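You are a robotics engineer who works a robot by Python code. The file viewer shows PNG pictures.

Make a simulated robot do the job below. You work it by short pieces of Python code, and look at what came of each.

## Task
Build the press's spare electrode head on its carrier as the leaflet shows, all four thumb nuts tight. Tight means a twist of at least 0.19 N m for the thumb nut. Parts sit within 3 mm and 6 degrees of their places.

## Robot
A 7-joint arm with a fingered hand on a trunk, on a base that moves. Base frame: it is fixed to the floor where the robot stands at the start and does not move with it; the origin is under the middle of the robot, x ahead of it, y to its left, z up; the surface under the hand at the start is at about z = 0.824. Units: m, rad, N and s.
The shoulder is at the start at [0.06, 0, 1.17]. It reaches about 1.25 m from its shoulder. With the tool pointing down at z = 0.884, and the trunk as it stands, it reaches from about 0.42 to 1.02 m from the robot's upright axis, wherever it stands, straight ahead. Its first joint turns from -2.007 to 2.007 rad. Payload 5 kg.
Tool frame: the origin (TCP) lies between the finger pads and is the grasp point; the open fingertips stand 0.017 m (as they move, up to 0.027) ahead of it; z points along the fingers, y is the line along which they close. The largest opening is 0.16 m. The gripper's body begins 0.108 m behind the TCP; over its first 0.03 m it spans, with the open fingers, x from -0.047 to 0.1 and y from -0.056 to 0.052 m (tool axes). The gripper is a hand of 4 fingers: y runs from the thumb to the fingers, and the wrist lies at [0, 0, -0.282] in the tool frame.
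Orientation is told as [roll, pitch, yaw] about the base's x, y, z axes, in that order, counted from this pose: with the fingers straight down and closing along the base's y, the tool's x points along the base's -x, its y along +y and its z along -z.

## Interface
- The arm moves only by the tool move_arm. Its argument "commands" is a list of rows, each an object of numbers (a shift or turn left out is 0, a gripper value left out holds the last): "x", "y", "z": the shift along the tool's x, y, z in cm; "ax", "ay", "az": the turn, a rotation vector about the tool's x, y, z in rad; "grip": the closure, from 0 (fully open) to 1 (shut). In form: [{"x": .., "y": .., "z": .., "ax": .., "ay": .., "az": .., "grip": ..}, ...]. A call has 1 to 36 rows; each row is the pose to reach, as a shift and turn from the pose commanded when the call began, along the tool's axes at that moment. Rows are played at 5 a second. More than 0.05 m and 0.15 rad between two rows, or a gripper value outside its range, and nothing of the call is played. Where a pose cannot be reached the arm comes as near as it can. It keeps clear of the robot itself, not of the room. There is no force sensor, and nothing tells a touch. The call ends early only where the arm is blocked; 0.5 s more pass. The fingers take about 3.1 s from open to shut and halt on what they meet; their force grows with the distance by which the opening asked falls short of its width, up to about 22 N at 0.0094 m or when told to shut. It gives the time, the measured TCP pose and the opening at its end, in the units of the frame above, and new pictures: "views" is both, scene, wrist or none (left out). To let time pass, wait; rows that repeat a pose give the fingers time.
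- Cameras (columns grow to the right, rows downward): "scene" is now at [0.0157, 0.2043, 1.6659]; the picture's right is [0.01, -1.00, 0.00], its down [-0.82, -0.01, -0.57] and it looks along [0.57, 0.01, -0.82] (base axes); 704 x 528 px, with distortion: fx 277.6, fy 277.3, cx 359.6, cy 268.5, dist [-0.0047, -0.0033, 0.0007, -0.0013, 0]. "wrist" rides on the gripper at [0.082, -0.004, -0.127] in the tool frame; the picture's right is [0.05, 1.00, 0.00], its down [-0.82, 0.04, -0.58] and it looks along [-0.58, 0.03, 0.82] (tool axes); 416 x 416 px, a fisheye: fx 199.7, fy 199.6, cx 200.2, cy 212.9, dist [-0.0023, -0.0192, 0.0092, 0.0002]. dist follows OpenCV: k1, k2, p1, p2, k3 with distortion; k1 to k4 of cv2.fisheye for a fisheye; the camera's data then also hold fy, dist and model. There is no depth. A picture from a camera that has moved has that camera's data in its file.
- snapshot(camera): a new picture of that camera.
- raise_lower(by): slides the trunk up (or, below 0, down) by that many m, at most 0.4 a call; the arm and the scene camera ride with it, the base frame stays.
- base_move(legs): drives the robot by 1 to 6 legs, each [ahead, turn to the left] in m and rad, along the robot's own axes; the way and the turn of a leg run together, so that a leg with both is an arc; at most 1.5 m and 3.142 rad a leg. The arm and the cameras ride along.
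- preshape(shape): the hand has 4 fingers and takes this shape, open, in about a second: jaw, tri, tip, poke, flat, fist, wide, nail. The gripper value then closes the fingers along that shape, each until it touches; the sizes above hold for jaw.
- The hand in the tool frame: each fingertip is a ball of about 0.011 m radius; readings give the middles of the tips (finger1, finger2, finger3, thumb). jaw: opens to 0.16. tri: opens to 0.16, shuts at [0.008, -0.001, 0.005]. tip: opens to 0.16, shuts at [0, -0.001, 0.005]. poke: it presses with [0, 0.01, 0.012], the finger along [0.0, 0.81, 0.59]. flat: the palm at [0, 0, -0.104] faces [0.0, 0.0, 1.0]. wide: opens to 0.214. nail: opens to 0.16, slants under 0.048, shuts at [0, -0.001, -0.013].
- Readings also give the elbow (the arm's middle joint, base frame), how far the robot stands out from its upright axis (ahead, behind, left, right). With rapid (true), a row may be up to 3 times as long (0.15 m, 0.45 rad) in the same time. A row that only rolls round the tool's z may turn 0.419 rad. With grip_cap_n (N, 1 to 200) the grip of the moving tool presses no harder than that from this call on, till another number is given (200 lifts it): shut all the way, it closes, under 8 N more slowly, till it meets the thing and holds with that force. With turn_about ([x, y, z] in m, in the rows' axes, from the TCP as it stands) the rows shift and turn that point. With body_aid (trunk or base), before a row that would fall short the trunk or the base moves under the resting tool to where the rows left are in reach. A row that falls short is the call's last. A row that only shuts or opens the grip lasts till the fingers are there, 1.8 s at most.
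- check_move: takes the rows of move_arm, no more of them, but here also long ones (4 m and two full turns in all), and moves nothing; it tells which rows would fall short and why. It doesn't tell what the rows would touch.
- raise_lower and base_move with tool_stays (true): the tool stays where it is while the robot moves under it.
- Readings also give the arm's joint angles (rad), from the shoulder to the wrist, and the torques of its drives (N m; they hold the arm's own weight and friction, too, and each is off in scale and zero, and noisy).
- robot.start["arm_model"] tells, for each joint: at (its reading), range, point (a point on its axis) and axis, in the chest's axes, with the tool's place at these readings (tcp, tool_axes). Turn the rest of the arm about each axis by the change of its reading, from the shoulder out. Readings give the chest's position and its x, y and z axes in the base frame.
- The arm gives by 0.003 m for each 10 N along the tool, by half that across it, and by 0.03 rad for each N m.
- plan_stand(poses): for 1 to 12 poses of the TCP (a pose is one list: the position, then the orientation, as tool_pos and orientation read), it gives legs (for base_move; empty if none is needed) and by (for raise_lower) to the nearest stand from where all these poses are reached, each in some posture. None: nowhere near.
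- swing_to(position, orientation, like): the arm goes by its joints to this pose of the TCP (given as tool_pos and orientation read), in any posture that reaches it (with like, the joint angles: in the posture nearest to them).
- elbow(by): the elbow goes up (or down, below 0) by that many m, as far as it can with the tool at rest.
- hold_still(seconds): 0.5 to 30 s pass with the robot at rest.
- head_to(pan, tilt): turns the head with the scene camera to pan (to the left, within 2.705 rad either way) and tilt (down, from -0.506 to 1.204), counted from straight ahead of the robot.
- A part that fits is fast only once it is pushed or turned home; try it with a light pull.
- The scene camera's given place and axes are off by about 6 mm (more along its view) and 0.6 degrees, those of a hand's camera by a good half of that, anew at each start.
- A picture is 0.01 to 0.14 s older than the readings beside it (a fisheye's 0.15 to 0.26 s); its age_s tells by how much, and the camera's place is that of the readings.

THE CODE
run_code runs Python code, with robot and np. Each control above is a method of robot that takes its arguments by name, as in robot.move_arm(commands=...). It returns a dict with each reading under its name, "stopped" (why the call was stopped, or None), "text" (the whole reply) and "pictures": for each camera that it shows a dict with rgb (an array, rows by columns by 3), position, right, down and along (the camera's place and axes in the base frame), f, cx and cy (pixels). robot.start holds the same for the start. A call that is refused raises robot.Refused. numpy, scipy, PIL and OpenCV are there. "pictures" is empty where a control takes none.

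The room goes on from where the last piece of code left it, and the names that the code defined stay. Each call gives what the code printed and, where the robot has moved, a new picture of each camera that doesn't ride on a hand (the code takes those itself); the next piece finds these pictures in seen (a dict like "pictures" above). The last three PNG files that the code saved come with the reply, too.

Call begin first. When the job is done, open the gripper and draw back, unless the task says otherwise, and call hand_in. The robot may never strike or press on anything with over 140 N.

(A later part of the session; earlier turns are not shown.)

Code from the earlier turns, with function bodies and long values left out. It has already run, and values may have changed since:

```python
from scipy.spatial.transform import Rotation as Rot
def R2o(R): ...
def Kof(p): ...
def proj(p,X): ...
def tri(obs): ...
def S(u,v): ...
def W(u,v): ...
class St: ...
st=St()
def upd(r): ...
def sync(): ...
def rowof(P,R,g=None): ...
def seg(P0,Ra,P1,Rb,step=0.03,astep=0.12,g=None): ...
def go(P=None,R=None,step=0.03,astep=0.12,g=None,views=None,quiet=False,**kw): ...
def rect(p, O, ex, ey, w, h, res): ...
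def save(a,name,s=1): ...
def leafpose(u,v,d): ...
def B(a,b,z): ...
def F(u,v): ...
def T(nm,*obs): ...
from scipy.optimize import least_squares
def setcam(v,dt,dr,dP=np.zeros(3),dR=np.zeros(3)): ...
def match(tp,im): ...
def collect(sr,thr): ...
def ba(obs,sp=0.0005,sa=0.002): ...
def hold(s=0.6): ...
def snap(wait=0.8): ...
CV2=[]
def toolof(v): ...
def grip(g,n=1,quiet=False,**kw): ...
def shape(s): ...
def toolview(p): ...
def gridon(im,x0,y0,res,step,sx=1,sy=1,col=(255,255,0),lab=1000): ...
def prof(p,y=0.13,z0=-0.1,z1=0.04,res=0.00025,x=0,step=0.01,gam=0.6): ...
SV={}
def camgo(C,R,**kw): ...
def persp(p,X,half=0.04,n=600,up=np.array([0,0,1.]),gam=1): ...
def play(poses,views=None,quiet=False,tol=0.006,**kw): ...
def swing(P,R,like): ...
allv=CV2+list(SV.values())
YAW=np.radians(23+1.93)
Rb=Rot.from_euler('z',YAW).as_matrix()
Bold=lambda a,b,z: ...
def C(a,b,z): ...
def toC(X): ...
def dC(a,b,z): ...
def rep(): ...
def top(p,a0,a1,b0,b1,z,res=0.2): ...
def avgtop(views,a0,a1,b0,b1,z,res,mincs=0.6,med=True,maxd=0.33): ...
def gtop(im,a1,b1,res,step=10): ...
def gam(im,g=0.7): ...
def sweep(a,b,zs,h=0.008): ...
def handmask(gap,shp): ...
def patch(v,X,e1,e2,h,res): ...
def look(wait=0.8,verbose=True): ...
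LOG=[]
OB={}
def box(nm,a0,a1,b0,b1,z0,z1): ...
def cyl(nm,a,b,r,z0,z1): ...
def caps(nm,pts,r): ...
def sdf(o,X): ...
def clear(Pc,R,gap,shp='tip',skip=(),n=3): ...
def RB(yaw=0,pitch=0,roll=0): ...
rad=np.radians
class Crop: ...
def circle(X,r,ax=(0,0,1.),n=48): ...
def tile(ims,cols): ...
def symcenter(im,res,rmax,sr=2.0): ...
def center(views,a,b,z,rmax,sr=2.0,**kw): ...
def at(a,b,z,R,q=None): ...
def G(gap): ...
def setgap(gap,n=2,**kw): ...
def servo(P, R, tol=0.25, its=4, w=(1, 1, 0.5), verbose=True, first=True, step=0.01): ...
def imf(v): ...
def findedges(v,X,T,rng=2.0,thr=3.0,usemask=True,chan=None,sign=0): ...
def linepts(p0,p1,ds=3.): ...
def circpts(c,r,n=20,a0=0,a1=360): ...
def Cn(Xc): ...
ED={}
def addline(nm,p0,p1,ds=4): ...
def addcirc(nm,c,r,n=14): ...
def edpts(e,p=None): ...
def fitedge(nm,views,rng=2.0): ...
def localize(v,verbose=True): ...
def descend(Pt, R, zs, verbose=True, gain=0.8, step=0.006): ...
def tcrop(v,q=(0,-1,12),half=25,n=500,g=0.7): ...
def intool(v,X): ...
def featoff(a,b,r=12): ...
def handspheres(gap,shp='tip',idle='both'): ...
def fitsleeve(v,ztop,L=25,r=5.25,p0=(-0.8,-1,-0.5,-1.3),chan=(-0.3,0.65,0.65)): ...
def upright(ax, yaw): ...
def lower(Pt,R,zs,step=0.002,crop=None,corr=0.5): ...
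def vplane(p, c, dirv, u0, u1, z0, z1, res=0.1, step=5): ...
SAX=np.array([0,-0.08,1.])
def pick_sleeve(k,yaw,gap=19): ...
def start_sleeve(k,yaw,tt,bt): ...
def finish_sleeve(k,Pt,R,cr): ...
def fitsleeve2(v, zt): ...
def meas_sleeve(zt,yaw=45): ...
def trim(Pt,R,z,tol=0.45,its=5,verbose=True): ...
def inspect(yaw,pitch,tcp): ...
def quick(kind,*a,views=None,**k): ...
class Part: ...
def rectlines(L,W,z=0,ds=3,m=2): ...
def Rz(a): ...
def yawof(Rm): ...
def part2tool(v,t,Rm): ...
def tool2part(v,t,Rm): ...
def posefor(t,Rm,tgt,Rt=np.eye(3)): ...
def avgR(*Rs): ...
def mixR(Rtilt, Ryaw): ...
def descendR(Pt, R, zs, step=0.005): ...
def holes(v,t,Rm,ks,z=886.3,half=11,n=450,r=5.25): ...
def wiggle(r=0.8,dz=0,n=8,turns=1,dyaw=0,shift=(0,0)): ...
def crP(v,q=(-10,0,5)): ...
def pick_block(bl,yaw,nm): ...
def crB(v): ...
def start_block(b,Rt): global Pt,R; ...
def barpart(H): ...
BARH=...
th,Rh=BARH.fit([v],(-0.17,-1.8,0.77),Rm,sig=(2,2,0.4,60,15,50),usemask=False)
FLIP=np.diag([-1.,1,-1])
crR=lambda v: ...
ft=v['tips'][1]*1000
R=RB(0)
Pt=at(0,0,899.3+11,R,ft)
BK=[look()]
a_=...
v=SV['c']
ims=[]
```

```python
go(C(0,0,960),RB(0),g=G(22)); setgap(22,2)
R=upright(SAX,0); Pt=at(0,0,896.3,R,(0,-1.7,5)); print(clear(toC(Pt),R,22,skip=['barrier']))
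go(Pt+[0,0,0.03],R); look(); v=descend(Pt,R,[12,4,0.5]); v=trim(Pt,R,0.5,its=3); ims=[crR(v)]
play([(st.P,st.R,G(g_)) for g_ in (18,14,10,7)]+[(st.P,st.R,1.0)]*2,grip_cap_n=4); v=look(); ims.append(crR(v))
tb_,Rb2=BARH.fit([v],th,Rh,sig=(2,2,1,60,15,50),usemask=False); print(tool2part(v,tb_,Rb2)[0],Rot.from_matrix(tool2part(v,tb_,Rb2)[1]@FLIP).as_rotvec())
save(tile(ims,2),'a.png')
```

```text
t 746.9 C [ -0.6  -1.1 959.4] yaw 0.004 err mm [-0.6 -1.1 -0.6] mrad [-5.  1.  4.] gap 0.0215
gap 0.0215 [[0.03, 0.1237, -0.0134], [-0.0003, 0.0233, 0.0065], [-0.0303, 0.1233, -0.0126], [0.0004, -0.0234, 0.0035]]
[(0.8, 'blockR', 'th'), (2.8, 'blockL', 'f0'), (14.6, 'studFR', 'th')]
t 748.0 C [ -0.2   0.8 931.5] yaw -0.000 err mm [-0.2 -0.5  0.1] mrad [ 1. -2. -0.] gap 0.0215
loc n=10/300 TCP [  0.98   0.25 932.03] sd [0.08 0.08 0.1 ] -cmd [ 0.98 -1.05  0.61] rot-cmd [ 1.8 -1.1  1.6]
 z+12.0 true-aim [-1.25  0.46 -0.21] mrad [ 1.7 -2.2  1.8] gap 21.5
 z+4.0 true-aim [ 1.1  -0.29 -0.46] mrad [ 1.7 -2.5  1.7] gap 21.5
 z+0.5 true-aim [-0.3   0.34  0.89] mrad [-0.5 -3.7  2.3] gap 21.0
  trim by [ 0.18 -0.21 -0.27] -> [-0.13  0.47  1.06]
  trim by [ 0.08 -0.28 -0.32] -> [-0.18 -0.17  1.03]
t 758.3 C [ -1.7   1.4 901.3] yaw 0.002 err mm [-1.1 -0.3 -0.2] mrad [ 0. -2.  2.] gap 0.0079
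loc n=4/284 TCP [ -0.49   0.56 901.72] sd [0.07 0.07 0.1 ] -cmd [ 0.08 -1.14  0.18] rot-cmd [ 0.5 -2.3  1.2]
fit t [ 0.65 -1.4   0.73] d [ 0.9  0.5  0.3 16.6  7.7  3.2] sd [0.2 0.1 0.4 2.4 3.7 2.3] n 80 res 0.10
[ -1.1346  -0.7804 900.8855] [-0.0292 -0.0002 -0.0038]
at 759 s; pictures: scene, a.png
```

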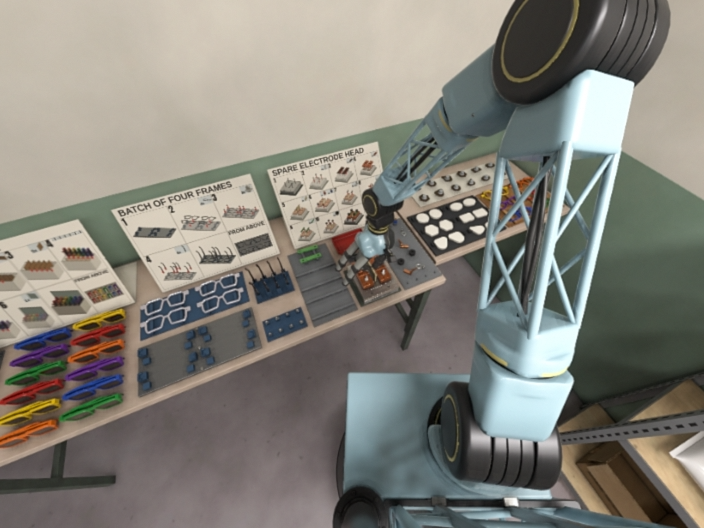

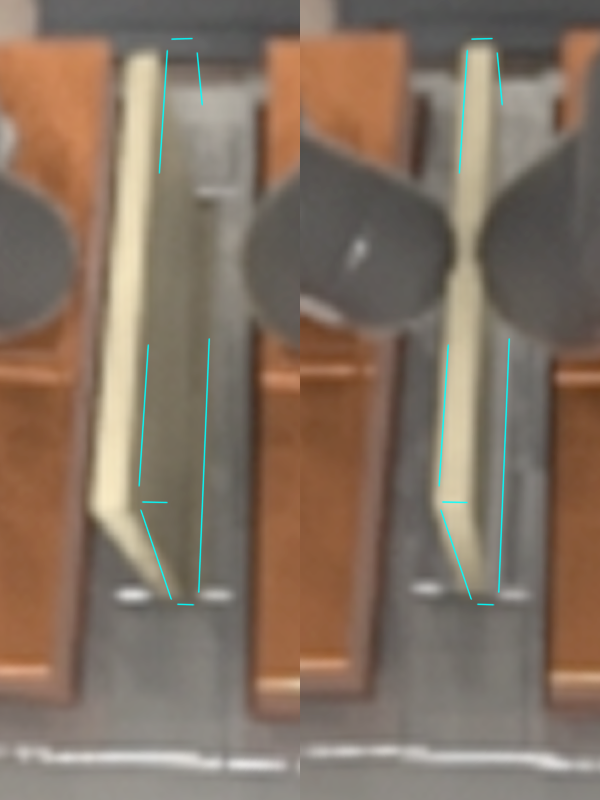

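```python
hold(1.0); print(st.r['finger_gap'])
play([(st.P,st.R,G(g_)) for g_ in (8,12,16)]); go(st.P+[0,0,0.05],step=0.008); BK=[look()]; BK.append(inspect(-70,-0.1,(0,-30,960)))
def showbar(BK):
    return np.hstack([gtop(gam(top(w,-45,45,-15,15,899.3,0.15),1.0),45,15,0.15,5) for w in BK]+[Crop(BK[-1],C(0,0,890),50,600).im])
save(showbar(BK),'a.png')
```

```text
0.007
t 761.3 C [ -1.7   2.  901.6] yaw 0.002 err mm [-1.1  0.3  0.1] mrad [ 0. -2.  2.] gap 0.0159
t 763.2 C [  0.5   1.6 950.6] yaw 0.001 err mm [ 1.1 -0.1 -0.9] mrad [ 2. -2.  1.] gap 0.0158
loc n=11/305 TCP [ -0.29   0.92 950.95] sd [0.09 0.09 0.12] -cmd [ 0.28 -0.77 -0.59] rot-cmd [ 2.  -2.   1.7]
t 766.6 C [  0.2 -31.9 958.8] yaw -1.221 err mm [ 0.2 -1.9 -1.2] mrad [ 0. -1.  1.] gap 0.0158
loc n=10/272 TCP [  1.41 -30.55 959.14] sd [0.11 0.1  0.13] -cmd [ 1.41 -0.55 -0.86] rot-cmd [0.1 0.8 2.9]
at 767 s; pictures: scene, a.png
```

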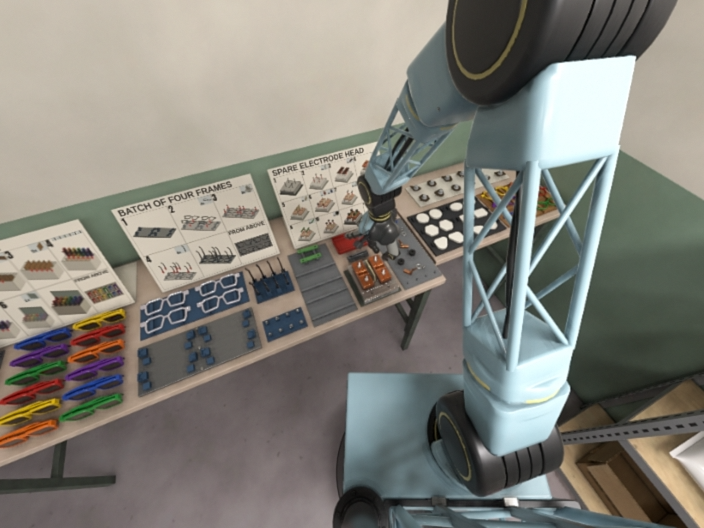

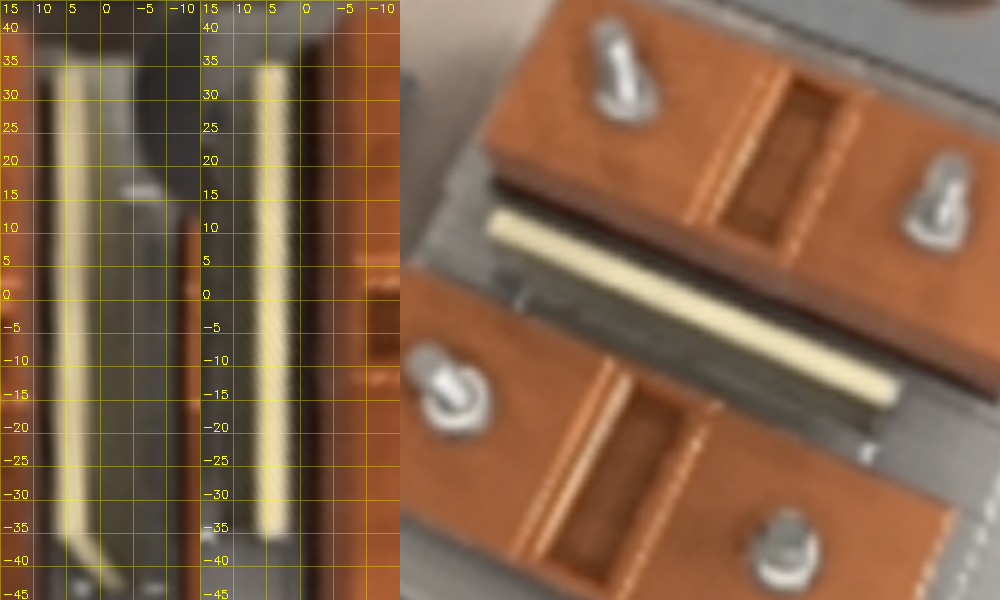

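```python
idx=[i for i,w in enumerate(LOG) if abs(toC(w['position'])[1])<12 and toC(w['position'])[2]<1090]
print([(i,np.round(toC(LOG[i]['position']))) for i in idx][:40])
cand=[CV2[22],CV2[0],SV['e'],SV['f']]+[LOG[i] for i in idx if LOG[i]['gap']>30][:4]
for w in cand: print(np.round(toC(w['position'])))
def st_(im): 
    im=im.astype(float); lo,hi=np.percentile(im,[1,97]); return np.clip((im-lo)/(hi-lo)*255,0,255).astype(np.uint8)
ims=[]
for w in cand:
    im=rect(w,C(36,10,866),dC(0,-1000,0),np.array([0,0,-1.]),0.020001,0.036001,0.00005); ims.append(gridon(st_(im),10,866,0.05,5,-1,-1,lab=1))
save(tile(ims,4),'a.png')
```

```text
[(87, array([ -80.,   -5., 1019.])), (142, array([ -85.,    5., 1041.])), (190, array([ -75.,    6., 1040.])), (215, array([ -66.,   -5., 1067.]))]
[ -87.  -12. 1081.]
[ -47.  -25. 1093.]
[-134.  -24.  994.]
[-52. -26. 993.]
[ -80.   -5. 1019.]
[ -85.    5. 1041.]
[ -75.    6. 1040.]
at 767 s; pictures: a.png
```

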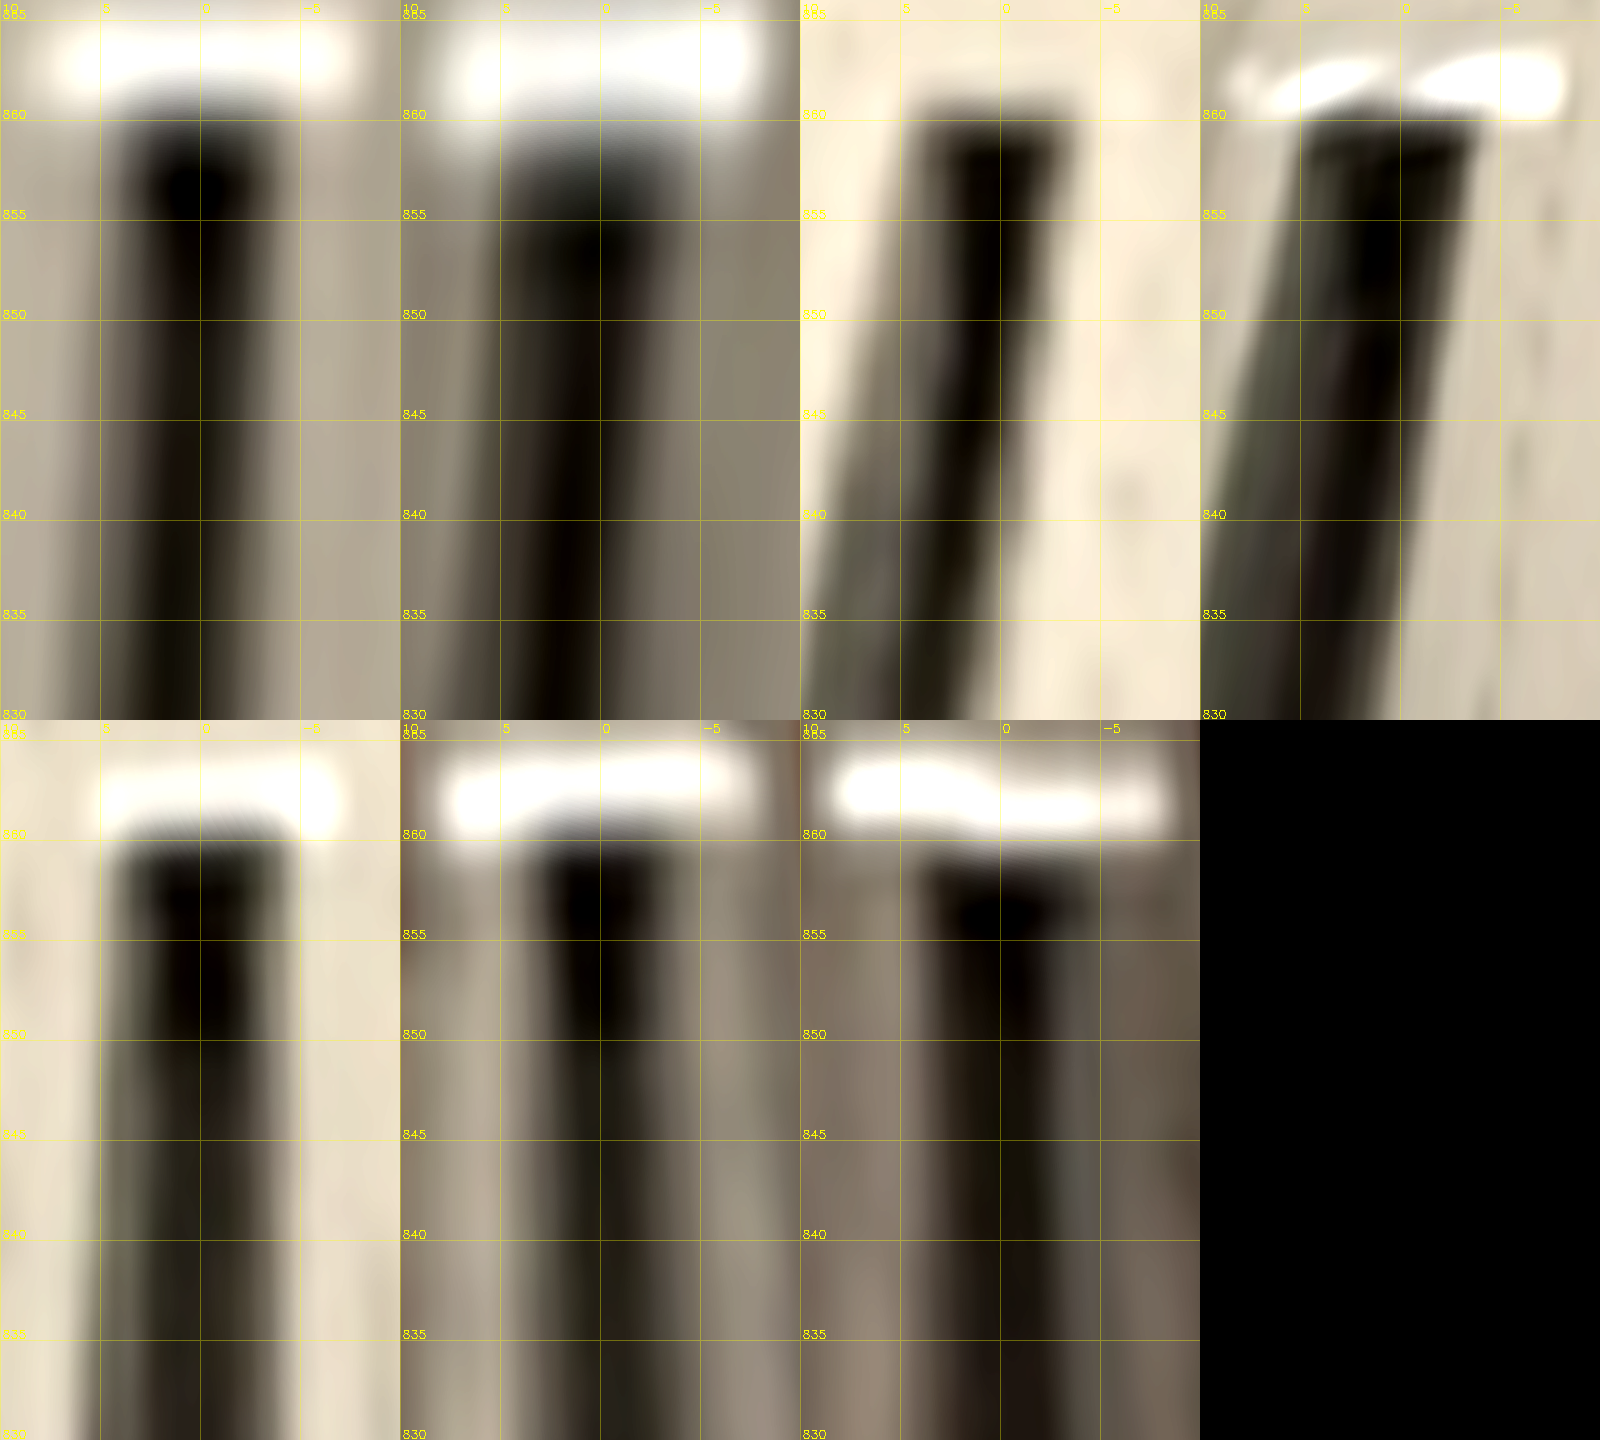

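```python
go(C(0,0,960),RB(0),g=G(20)); setgap(20,2)
R=upright((0,-0.093,1),0); Pt=at(0,0,896.6,R,(0,-2.0,5))
go(Pt+[0,0,0.03],R); look(); v=descend(Pt,R,[12,4,0.5]); v=trim(Pt,R,0.5,its=2); ims=[crR(v)]
play([(st.P,st.R,G(g_)) for g_ in (16,12,8)]+[(st.P,st.R,1.0)]*3,grip_cap_n=12); v=look(); ims.append(crR(v))
go(st.P+[0,0,0.003],step=0.001); v=look(); ims.append(crR(v))
BARU=Part([((-33,2,0),(-12,2,0),2),((14,2,0),(33,2,0),2),((-33,-2,0),(-12,-2,0),2),((14,-2,0),(33,-2,0),2),((-35,-1.5,0),(-35,1.5,0),0.5),((35,2,3),(35,2,30),1.5),((35,-2,3),(35,-2,25),1.5)],[])
def barpose(v):
    tb_,Rb2=BARU.fit([v],th+[0,0,1.5],Rh,sig=(2,2,1.5,60,5,50),usemask=False,verbose=False); t_,R_=tool2part(v,tb_,Rb2); print('bar top',np.round(t_,2),'rot',np.round(Rot.from_matrix(R_@FLIP).as_rotvec()*1000),'foot',np.round(t_+R_@[0,0,50],2)); return t_,R_
for w in LOG[-3:]: barpose(w)
save(tile(ims,3),'a.png')
```

```text
t 770.0 C [ -0.1  -0.3 959.5] yaw 0.003 err mm [-0.1 -0.3 -0.5] mrad [-3. -1.  3.] gap 0.0197
gap 0.0197 [[0.0302, 0.1216, -0.0126], [-0.0004, 0.0208, 0.006], [-0.031, 0.1248, -0.015], [-0.0002, -0.0228, 0.0037]]
t 771.1 C [  1.2   1.1 931.9] yaw -0.000 err mm [ 1.2 -0.4  0.1] mrad [-5.  5. -0.] gap 0.0197
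loc n=7/302 TCP [  0.65   0.37 930.91] sd [0.08 0.08 0.11] -cmd [ 0.65 -1.16 -0.86] rot-cmd [ 0.4  3.3 -2.3]
 z+12.0 true-aim [-0.71  1.02 -0.18] mrad [ 0.6  2.8 -2.4] gap 19.7
 z+4.0 true-aim [-0.64 -0.28  0.1 ] mrad [ 0.4  2.1 -2.4] gap 19.7
 z+0.5 true-aim [ 0.67 -0.71  0.8 ] mrad [-2.2  1.5 -2.6] gap 20.7
  trim by [-0.4   0.42 -0.24] -> [ 0.35 -0.43  1.08]
  trim by [-0.21  0.26 -0.32] -> [ 0.26 -0.35  1.  ]
t 780.2 C [ -0.5   1.5 901. ] yaw -0.002 err mm [-0.6 -1.1 -0.8] mrad [ 1.  2. -2.] gap 0.0075
loc n=4/282 TCP [ -0.52   1.53 901.75] sd [0.07 0.07 0.1 ] -cmd [-0.6  -1.11 -0.05] rot-cmd [ 0.5  2.  -2.5]
t 781.9 C [ -2.2   2.6 903.3] yaw -0.002 err mm [-2.3 -0.1 -1.5] mrad [ 1.  2. -2.] gap 0.0073
loc n=4/286 TCP [ -0.24   1.69 904.33] sd [0.07 0.07 0.1 ] -cmd [-0.32 -0.95 -0.47] rot-cmd [ 0.2  2.3 -2.5]
bar top [  0.27   0.28 899.42] rot [-99.  -5.  -4.] foot [  0.53  -4.66 849.67]
bar top [ -0.18  -0.19 900.18] rot [ 9. -4.  2.] foot [  0.     0.24 850.18]
bar top [  0.15   0.03 902.05] rot [ 6. -3.  2.] foot [  0.29   0.33 852.05]
at 783 s; pictures: scene, a.png
```

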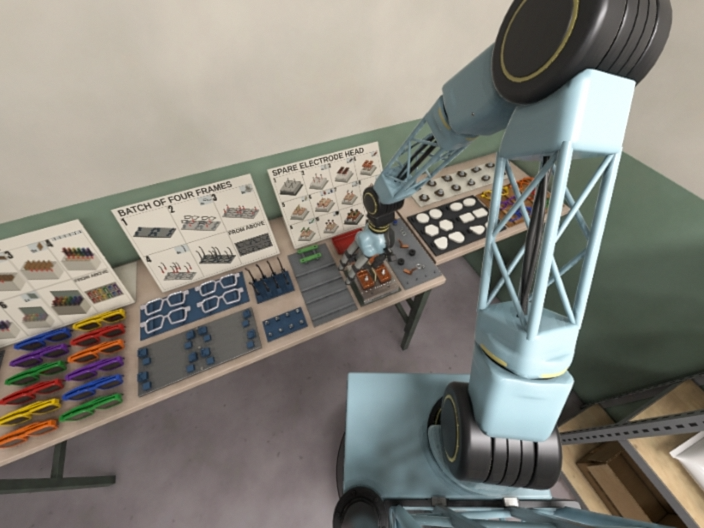

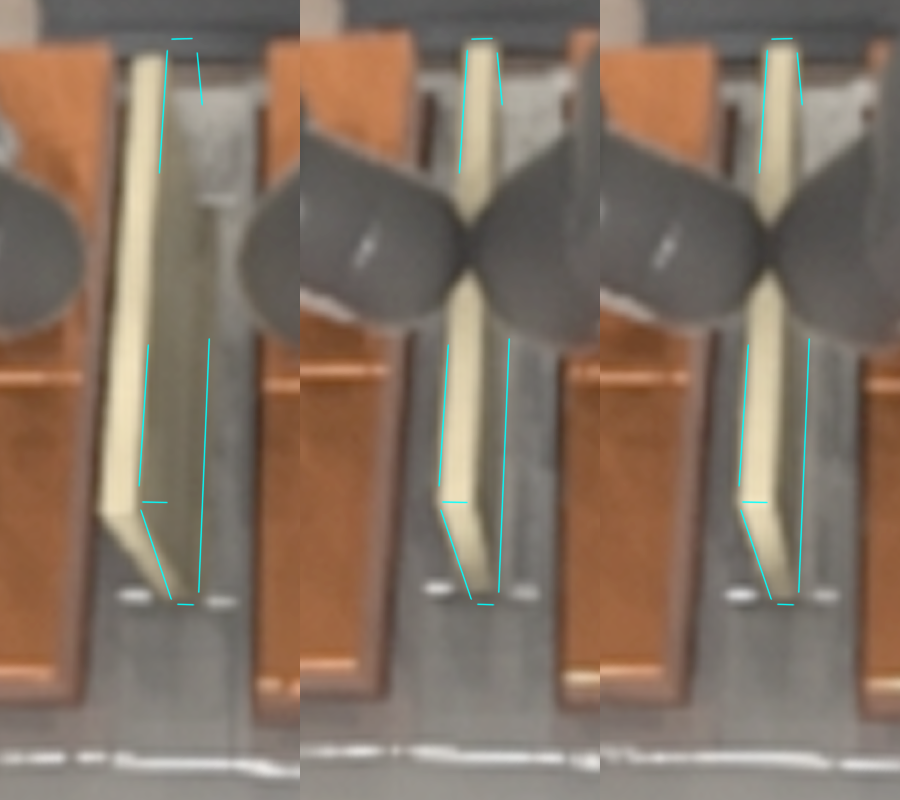

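```python
print(st.r['fingertips'])
go(st.P-[0,0,0.0027],step=0.001); v=look(); barpose(v); ims=[crR(v)]
setgap(12,3); v=look(2); barpose(v); ims.append(crR(v))
go(st.P+[0,0,0.05],step=0.008); BK=[look()]; BK.append(inspect(-70,-0.1,(0,-30,960)))
save(tile(ims,2),'a.png'); save(showbar(BK),'b.png')
```

```text
[[0.0304, 0.0953, 0.0054], [0.0009, 0.0094, 0.0045], [-0.0298, 0.0943, 0.0048], [-0.0003, -0.0131, 0.0032]]
t 783.4 C [ -0.5   2.5 900.8] yaw -0.002 err mm [-0.6 -0.1 -1.3] mrad [ 1.  2. -2.] gap 0.0073
loc n=4/284 TCP [  0.01   1.86 902.43] sd [0.07 0.07 0.1 ] -cmd [-0.07 -0.78  0.33] rot-cmd [ 0.2  1.7 -2.4]
bar top [  0.37   0.18 900.15] rot [10. -4.  3.] foot [  0.57   0.69 850.15]
gap 0.0098 [[0.0304, 0.0953, 0.0054], [0.0003, 0.0112, 0.0039], [-0.0298, 0.0943, 0.0048], [0.0003, -0.016, 0.0031]]
loc n=4/287 TCP [  0.01   1.85 902.56] sd [0.07 0.07 0.1 ] -cmd [-0.07 -0.79  0.46] rot-cmd [ 0.1  1.7 -2.3]
bar top [  0.34  -0.07 900.  ] rot [-2. -4.  5.] foot [  0.54  -0.17 850.01]
t 789.2 C [ -0.1   2.8 951.2] yaw -0.002 err mm [-0.2  0.2 -0.9] mrad [ 1.  2. -2.] gap 0.0127
loc n=10/306 TCP [  0.66   2.38 951.03] sd [0.09 0.09 0.12] -cmd [ 0.58 -0.26 -1.07] rot-cmd [ 0.3  2.9 -2.2]
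t 792.6 C [ -0.6 -31.2 960.3] yaw -1.228 err mm [-0.6 -1.2  0.3] mrad [-2. -1. -6.] gap 0.0128
loc n=11/271 TCP [  1.29 -30.66 960.76] sd [0.11 0.1  0.13] -cmd [ 1.29 -0.66  0.76] rot-cmd [-3.1 -0.6 -1.3]
at 793 s; pictures: scene, a.png, b.png
```

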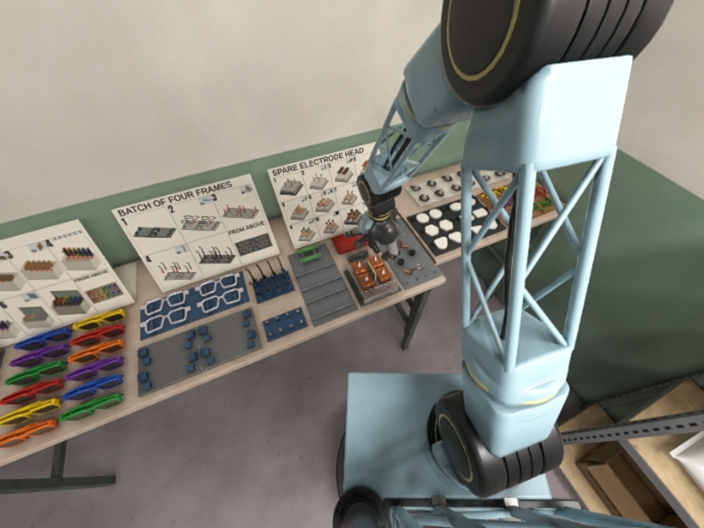

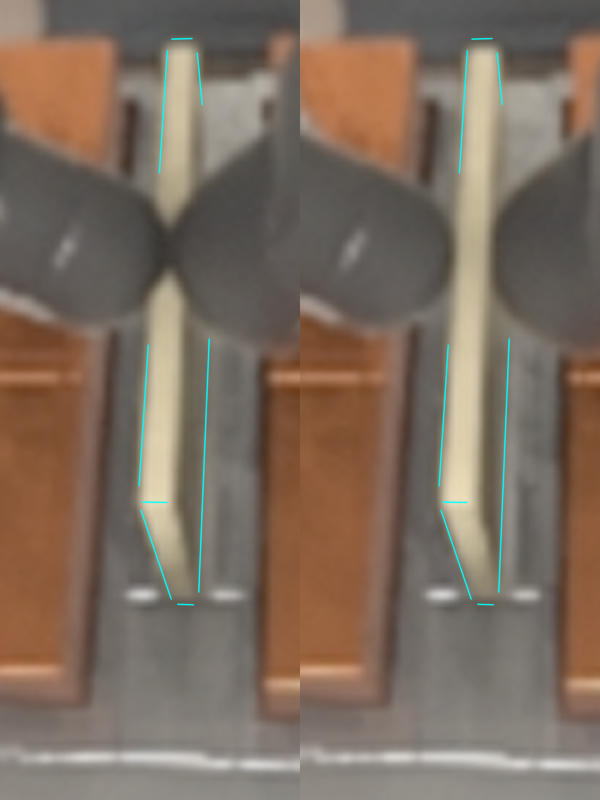

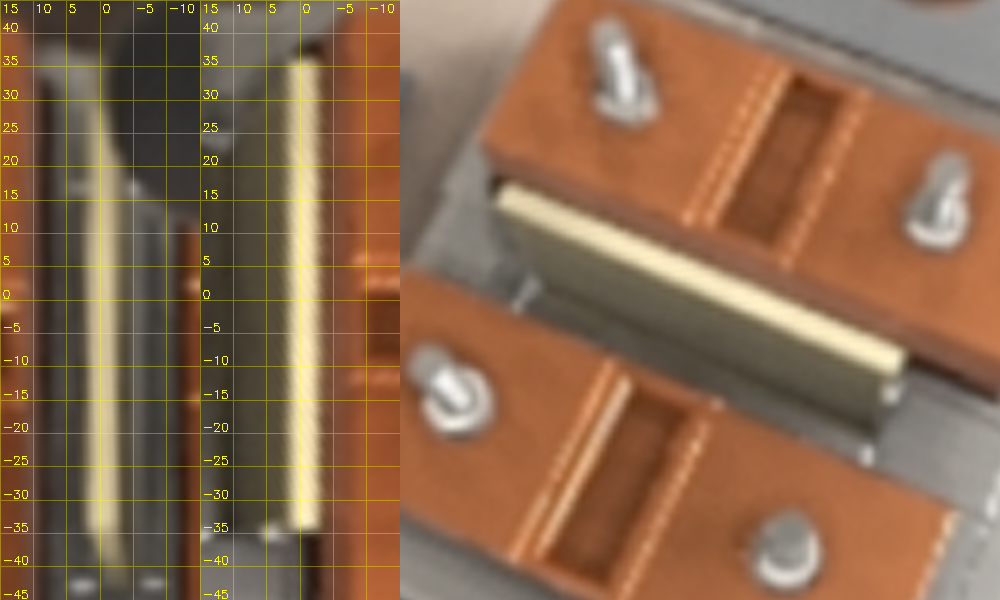

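```python
def cylpart(cam,segs,c0):
    # silhouette of stacked upright cylinders (r,z0,z1) seen from cam (C frame), about c0
    d=np.array(cam[:2])-np.array(c0[:2]); ang=np.degrees(np.arctan2(d[1],d[0])); e=np.array([-d[1],d[0],0])/np.linalg.norm(d); L=[];Cc=[]
    for r,z0,z1,bot,tp in segs:
        for s in(-1,1): L.append((s*r*e+[0,0,z0+0.5],s*r*e+[0,0,z1-0.5],1.5))
        if bot: Cc.append(((0,0,z0),r,10,ang-70,ang+70))
        if tp: Cc.append(((0,0,z1),r,4,ang+100,ang+140)); Cc.append(((0,0,z1),r,4,ang-140,ang-100))
    return Part(L,Cc)
def fitcyl(views,c0,segs,sig=(3,3,3),chan=None):
    q=np.zeros(3); c0=np.array(c0,float); ps=[cylpart(toC(v['position']),segs,c0) for v in views]
    for rng in (3,2,1.25):
        ob=[findedges(v,Cn(p.X+c0+q),p.T@Rb.T,rng,thr=4,chan=chan) for v,p in zip(views,ps)]
        def fun(q):
            r=np.concatenate([((proj(v,Cn(p.X+c0+q))-u)*nr).sum(1)[ok] for v,p,(u,nr,ok,g) in zip(views,ps,ob)])/0.4
            return np.r_[np.sign(r)*np.sqrt(1.5*np.log1p(r*r/1.5)),q/np.array(sig)]
        q=least_squares(fun,q).x
    return c0+q
near=lambda X,d=0.25: [w for w in allv if np.linalg.norm(w['position']-X)<d]
NIP={}
for nm,c0,ch in (('red',(200,-128.5,838),(1,-.5,-.5)),('blue',(200,-207.5,838),(-.5,-.5,1))):
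    NIP[nm]=fitcyl(near(C(*c0),0.28),c0,[(7.2,0,11,1,1)],chan=ch); print(nm,NIP[nm]); cyl(nm,*NIP[nm][:2],7.2,826,849); cyl(nm+'t',*NIP[nm][:2],3.7,849,860); cyl(nm+'h',*NIP[nm][:2],8.5,826,838)
def scan(p,gap,skip,q=None,ax=SAX,shp='tip',thr=2,dzs=(0,12,25),step=15):
    for y_ in range(-270,76,step):
        R_=upright(ax,rad(y_)); r=min(clear(toC(at(p[0],p[1],p[2]+dz,R_,q)),R_,gap,shp,skip=skip,n=1)[0] for dz in dzs)
        if r[0]>thr: print('  ',y_,r)
for nm in NIP:
    print(nm); scan((*NIP[nm][:2],847.5),24,[nm,nm+'t',nm+'h','table'])
print('place blue'); scan((-73.2,31,873),20,['carrier'])
print('place red'); scan((-73.2,-31,873),20,['carrier'])
```

```text
red [ 202.0402 -127.7975  838.1284]
blue [ 202.1328 -207.6523  838.0719]
red
   -255 (5.6, 'nut3', 'f0')
   60 (2.8, 'tray', 'j-30')
   75 (8.9, 'leaflet', 'th')
blue
   0 (5.2, 'nut3', 'f0')
place blue
   -195 (3.7, 'blockL', 'th')
   -15 (4.4, 'blockL', 'f0')
   0 (9.8, 'blockL', 'th')
   15 (3.7, 'blockL', 'th')
place red
   -195 (3.7, 'blockR', 'th')
   -180 (8.2, 'e0t', 'j30')
   -165 (4.4, 'blockR', 'f0')
   15 (3.7, 'blockR', 'th')
at 793 s; pictures: none, as the robot has not moved
```

```python
def fine(p,gap,skip,ys,q=None,ax=SAX,shp='tip',dzs=(0,12,25),n=3):
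    for y_ in ys:
        R_=upright(ax,rad(y_)); best={}
        for dz in dzs:
            for d,k,h_ in clear(toC(at(p[0],p[1],p[2]+dz,R_,q)),R_,gap,shp,skip=skip,n=6):
                if k not in best or d<best[k][0]: best[k]=(d,k,h_)
        print('  ',y_,sorted(best.values())[:n])
print('red'); fine((*NIP['red'][:2],847.5),22,['red','redt','redh','table'],[-270,-262,-255,-245,65,70,75,80])
print('blue'); fine((*NIP['blue'][:2],847.5),22,['blue','bluet','blueh','table'],[-20,-15,-10,-5,0,5,10])
print('place red'); fine((-73.2,-31,873),19,['carrier'],[-190,-185,-180,-175,5,10,15])
```

```text
red
   -270 [(-10.3, 'e1t', 'j30'), (-9.1, 'e1', 'j30'), (7.6, 'leaflet', 'th')]
   -262 [(-1.2, 'e1', 'j30'), (0.8, 'e1t', 'j30'), (8.2, 'leaflet', 'th')]
   -255 [(5.8, 'nut3', 'f0'), (9.5, 'leaflet', 'th'), (11.6, 'e1', 'j30')]
   -245 [(-5.0, 'e1t', 'j-30'), (-1.0, 'e1', 'j-30'), (1.9, 'nut3', 'f0')]
   65 [(8.0, 'tray', 'j-30'), (12.6, 'leaflet', 'th'), (15.0, 'bholder', 'j-30')]
   70 [(10.8, 'leaflet', 'th'), (13.1, 'tray', 'j-30'), (18.7, 'nut2', 'j30')]
   75 [(9.4, 'leaflet', 'th'), (11.6, 'e1t', 'j30'), (15.0, 'nut2', 'j30')]
   80 [(2.3, 'e1t', 'j30'), (7.5, 'e1', 'j30'), (8.4, 'leaflet', 'th')]
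blue
   -20 [(-12.7, 'leaflet', 'j-30'), (0.5, 'redt', 'j30'), (0.7, 'red', 'j30')]
   -15 [(-6.3, 'leaflet', 'j-30'), (0.9, 'red', 'j30'), (1.1, 'redt', 'j30')]
   -10 [(0.0, 'leaflet', 'j-30'), (3.8, 'red', 'j30'), (4.8, 'redt', 'j30')]
   -5 [(6.7, 'leaflet', 'j-30'), (7.3, 'nut3', 'f0'), (8.6, 'red', 'j30')]
   0 [(5.6, 'nut3', 'f0'), (13.6, 'leaflet', 'j-30'), (14.4, 'lenses', 'th')]
   5 [(4.1, 'nut3', 'f0'), (8.8, 'red', 'j-30'), (10.4, 'redt', 'j-30')]
   10 [(3.0, 'nut3', 'f0'), (3.9, 'red', 'j-30'), (4.9, 'redt', 'j-30')]
place red
   -190 [(5.8, 'blockR', 'th'), (6.3, 'plateR', 'th'), (6.5, 'e0t', 'j30')]
   -185 [(4.8, 'e0t', 'j30'), (7.9, 'blockR', 'th'), (8.0, 'plateR', 'th')]
   -180 [(8.2, 'e0t', 'j30'), (9.7, 'plateR', 'th'), (9.8, 'blockR', 'th')]
   -175 [(8.5, 'blockR', 'f0'), (8.9, 'plateR', 'f0'), (14.3, 'blockL', 'th')]
   5 [(0.8, 'blockL', 'j-30'), (7.9, 'blockR', 'th'), (8.0, 'plateR', 'th')]
   10 [(4.1, 'blockL', 'j-30'), (5.8, 'blockR', 'th'), (6.3, 'plateR', 'th')]
   15 [(3.7, 'blockR', 'th'), (4.6, 'plateR', 'th'), (9.9, 'blockL', 'j-30')]
at 793 s; pictures: none, as the robot has not moved
```

```python
NAX=np.array([0,-0.065,1.])
def pick_nip(nm,yaw):
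    R=upright(NAX,rad(yaw)); Pt=at(*NIP[nm][:2],847.0,R,(0,-1.2,5))
    go(Pt+[0,0,0.11],R,g=G(23)); print(st.r['joint angles']); go(Pt+[0,0,0.035],R,step=0.02); look(); v=descend(Pt,R,[14,4,0]); v=trim(Pt,R,0,its=3)
    play([(st.P,st.R,1.0)]*3,grip_cap_n=12); v1=look(); print(v1['tips'])
    h=part2tool(v1,NIP[nm],np.eye(3)); print(h[0])
    go(st.P+[0,0,0.016],step=0.003); v2=look(); 
    ims=[]
    for w in (v,v1,v2):
        c=tcrop(w,q=(0,-1,8),half=22,n=550)
        for z,r in ((0,7.2),(11,7.2),(22,3.2)): c.circ((h[0]+h[1]@[0,0,z])/1000,r,ax=h[1][:,2])
        ims.append(c.im)
    save(tile(ims,3),'a.png'); return h
go(C(100,-90,975),RB(rad(20)))
hn=pick_nip('red',70)
```

```text
t 796.7 C [ 99.7 -90.4 974.6] yaw 0.350 err mm [-0.3 -0.4 -0.4] mrad [-1.  6.  1.] gap 0.0128
t 798.6 C [ 202.1 -128.8  962.7] yaw 1.227 err mm [ 0.9 -1.3  0.6] mrad [-1.  6.  5.] gap 0.0227
[0.23, 0.897, 0.688, 1.449, -0.585, 1.082, -2.646]
t 799.9 C [ 203.1 -129.3  887. ] yaw 1.221 err mm [ 1.9 -1.8 -0.1] mrad [-3.  4. -1.] gap 0.0227
loc n=14/185 TCP [ 201.15 -130.37  887.69] sd [0.07 0.06 0.08] -cmd [-0.07 -2.88  0.62] rot-cmd [-4.3  3.4 -3.5]
 z+14.0 true-aim [-1.18  0.36 -0.19] mrad [-4.6  3.9 -3.5] gap 22.7
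 z+4.0 true-aim [-0.48  0.24  0.25] mrad [-2.5  4.3 -3.4] gap 22.7
 z+0.0 true-aim [0.35 0.07 0.04] mrad [-3.3  4.5 -3.8] gap 22.7
t 807.3 C [ 202.3 -126.1  852.1] yaw 1.221 err mm [-0.7 -0.9  0.2] mrad [-4.  1. -1.] gap 0.0121
loc n=6/112 TCP [ 201.75 -127.43  852.23] sd [0.06 0.05 0.09] -cmd [-1.19 -2.21  0.31] rot-cmd [-3.1  4.  -4. ]
[[ 0.0295  0.0993  0.0033]
 [-0.0001  0.0147  0.0061]
 [-0.0299  0.1049 -0.0003]
 [ 0.     -0.0174  0.0037]]
[ 0.1857 -1.3502 14.0395]
t 809.6 C [ 203.  -125.3  867.8] yaw 1.221 err mm [ 0.1 -0.  -0.1] mrad [-4.  1. -1.] gap 0.0121
loc n=9/161 TCP [ 202.01 -126.95  868.48] sd [0.06 0.06 0.09] -cmd [-0.93 -1.73  0.57] rot-cmd [-3.5  4.1 -3.6]
at 810 s; pictures: scene, a.png
```

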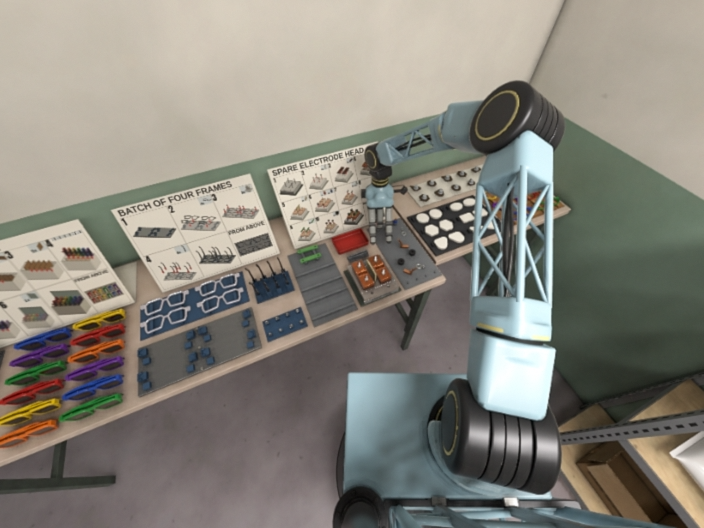

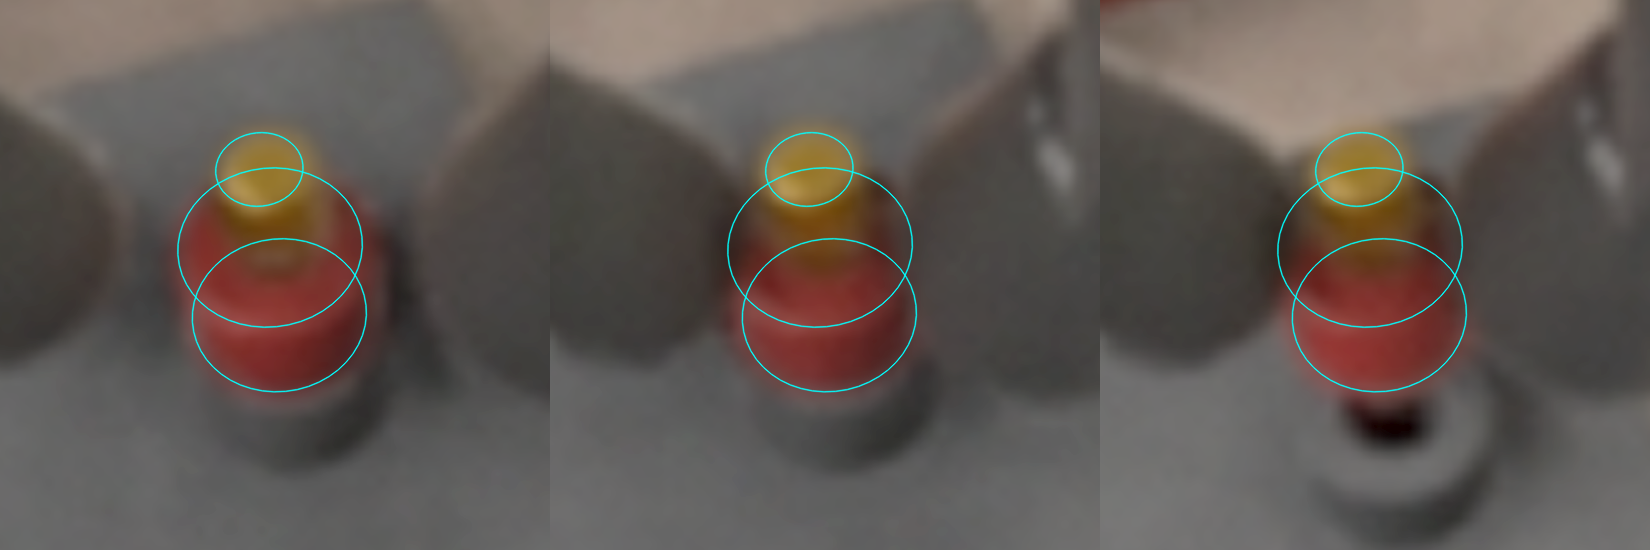

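```python
OB.pop('red');OB.pop('redt')
go(np.r_[st.P[:2],0.97],step=0.02); go(C(60,-60,985),RB(rad(-50))); go(C(-60,-40,975),RB(rad(-178)))
Rt=Rz(rad(-178-70))
Pt,R=posefor(*hn,(-73.1,-31.05,861.3),Rt); print(R2o(R)-[0,0,YAW],toC(Pt))
go(Pt+[0,0,0.04],R,step=0.02); v=look()
NIPP=Part([],[((0,0,0),7.6,14,-70,70),((0,0,-22),3.2,8,110,250),((0,0,-11),7.6,3,125,150),((0,0,-11),7.6,3,210,235)])
Rn=hn[1]@Rz(-yawof(FLIP.T@hn[1]) if False else 0)
ax=-hn[1][:,2]; Rn=Rot.from_rotvec(np.cross([0,0,1],ax)).as_matrix()
tn,Rn2=NIPP.fit([v],hn[0],Rn,sig=(2,2,0.3,80,80,1),usemask=False)
c=tcrop(v,q=(0,-1,14),half=24,n=700); NIPP.draw(c,tn,Rn2); c.circ(intool(v,C(-73.1,-31.05,861.3))/1000,4.3,(255,255,0))
save(np.hstack([c.raw,c.im]),'a.png')
```

```text
t 812.2 C [ 203.7 -126.8  968.6] yaw 1.221 err mm [ 0.8 -1.6 -1.4] mrad [-4.  1. -1.] gap 0.0121
t 816.3 C [ 58.  -60.9 985.2] yaw -0.875 err mm [-2.  -0.9  0.2] mrad [-1. -1. -2.] gap 0.0121
t 820.4 C [-60.3 -41.5 975. ] yaw -3.109 err mm [-0.3 -1.5  0. ] mrad [-1. -4. -2.] gap 0.0121
[ 0.0676  0.0043 -3.1107] [-73.3345 -31.4559 875.3977]
t 821.7 C [-73.3 -32.2 916.7] yaw -3.108 err mm [ 0.  -0.8  1.3] mrad [0. 5. 3.] gap 0.0115
loc n=4/268 TCP [-70.92 -33.45 916.31] sd [0.11 0.08 0.11] -cmd [ 2.41 -2.    0.91] rot-cmd [-0.1  4.6  3.6]
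fit t [-0.02 -1.34 14.03] d [-0.2  0.  -0.  20.6 -7.1 -0. ] sd [ 0.2  0.2  0.3 14.7 12.9  1. ] n 27 res 0.14
at 822 s; pictures: scene, a.png
```

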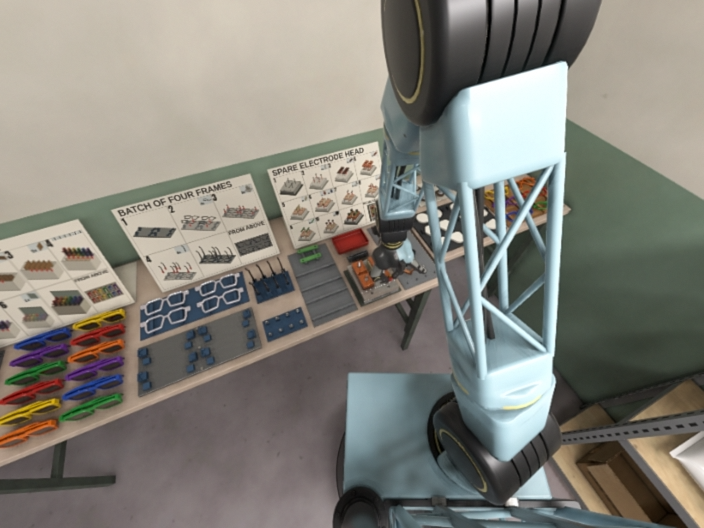

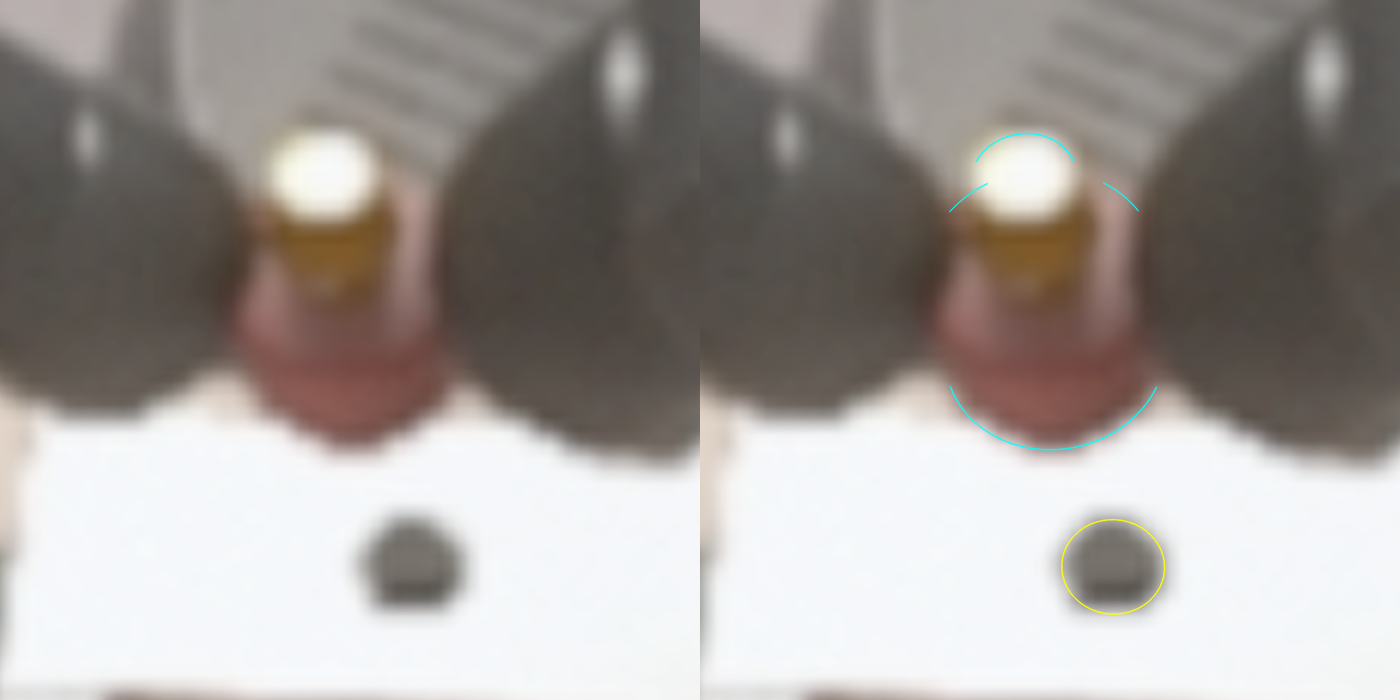

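```python
def nippose(tn,ax,tgt,yaw):
    R=upright(ax,rad(yaw)); return at(*tgt,R,tn),R
axn=(Rn2[:,2]+Rn[:,2])/2
Pt,R=nippose(tn,axn,(-73.1,-31.05,861.3),-178)
v=descend(Pt,R,[24,16,12]); v=trim(Pt,R,12)
crN=lambda v: NIPP.draw(tcrop(v,q=(0,-1,10),half=20,n=400),tn,Rn2).im
ims=[crN(v)]+lower(Pt,R,[10,8,6,4,2.5],step=0.0008,crop=crN); save(tile(ims,3),'a.png')
```

```text
z+24.0 true-aim [-0.81 -0.69 -0.19] mrad [-1.6  3.2 -1.7] gap 11.5
 z+16.0 true-aim [-0.84  0.63 -0.46] mrad [-1.7  5.3 -1.2] gap 11.5
 z+12.0 true-aim [ 0.72 -0.97  0.24] mrad [-2.1  4.  -1.1] gap 11.5
  trim by [-0.43  0.58 -0.07] -> [0.3  0.43 0.12]
  trim by [-0.18 -0.26 -0.04] -> [-0.05 -0.38 -0.13]
 cmd z+10.0 true [-0.55  0.28 10.51] dz 0.51 mrad [-2.3  5.1 -1.2] gap 11.5 tq [-27.01, -7.31, -0.47]
 cmd z+8.0 true [ 0.45 -0.46  8.06] dz 0.06 mrad [-1.8  4.6 -1.2] gap 11.5 tq [-26.52, -8.05, -0.41]
 cmd z+6.0 true [ 0.23 -0.17  6.53] dz 0.53 mrad [-1.9  3.5 -1.3] gap 11.5 tq [-27.84, -7.39, -0.44]
 cmd z+4.0 true [0.42 0.04 5.18] dz 1.18 mrad [-1.4  4.6 -1.9] gap 11.5 tq [-27.53, -6.96, -0.3]
 cmd z+2.5 true [0.31 0.5  4.79] dz 2.29 mrad [ 0.7  2.6 -2.4] gap 11.6 tq [-25.15, -5.31, -0.02]
held up
at 836 s; pictures: scene, a.png
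```

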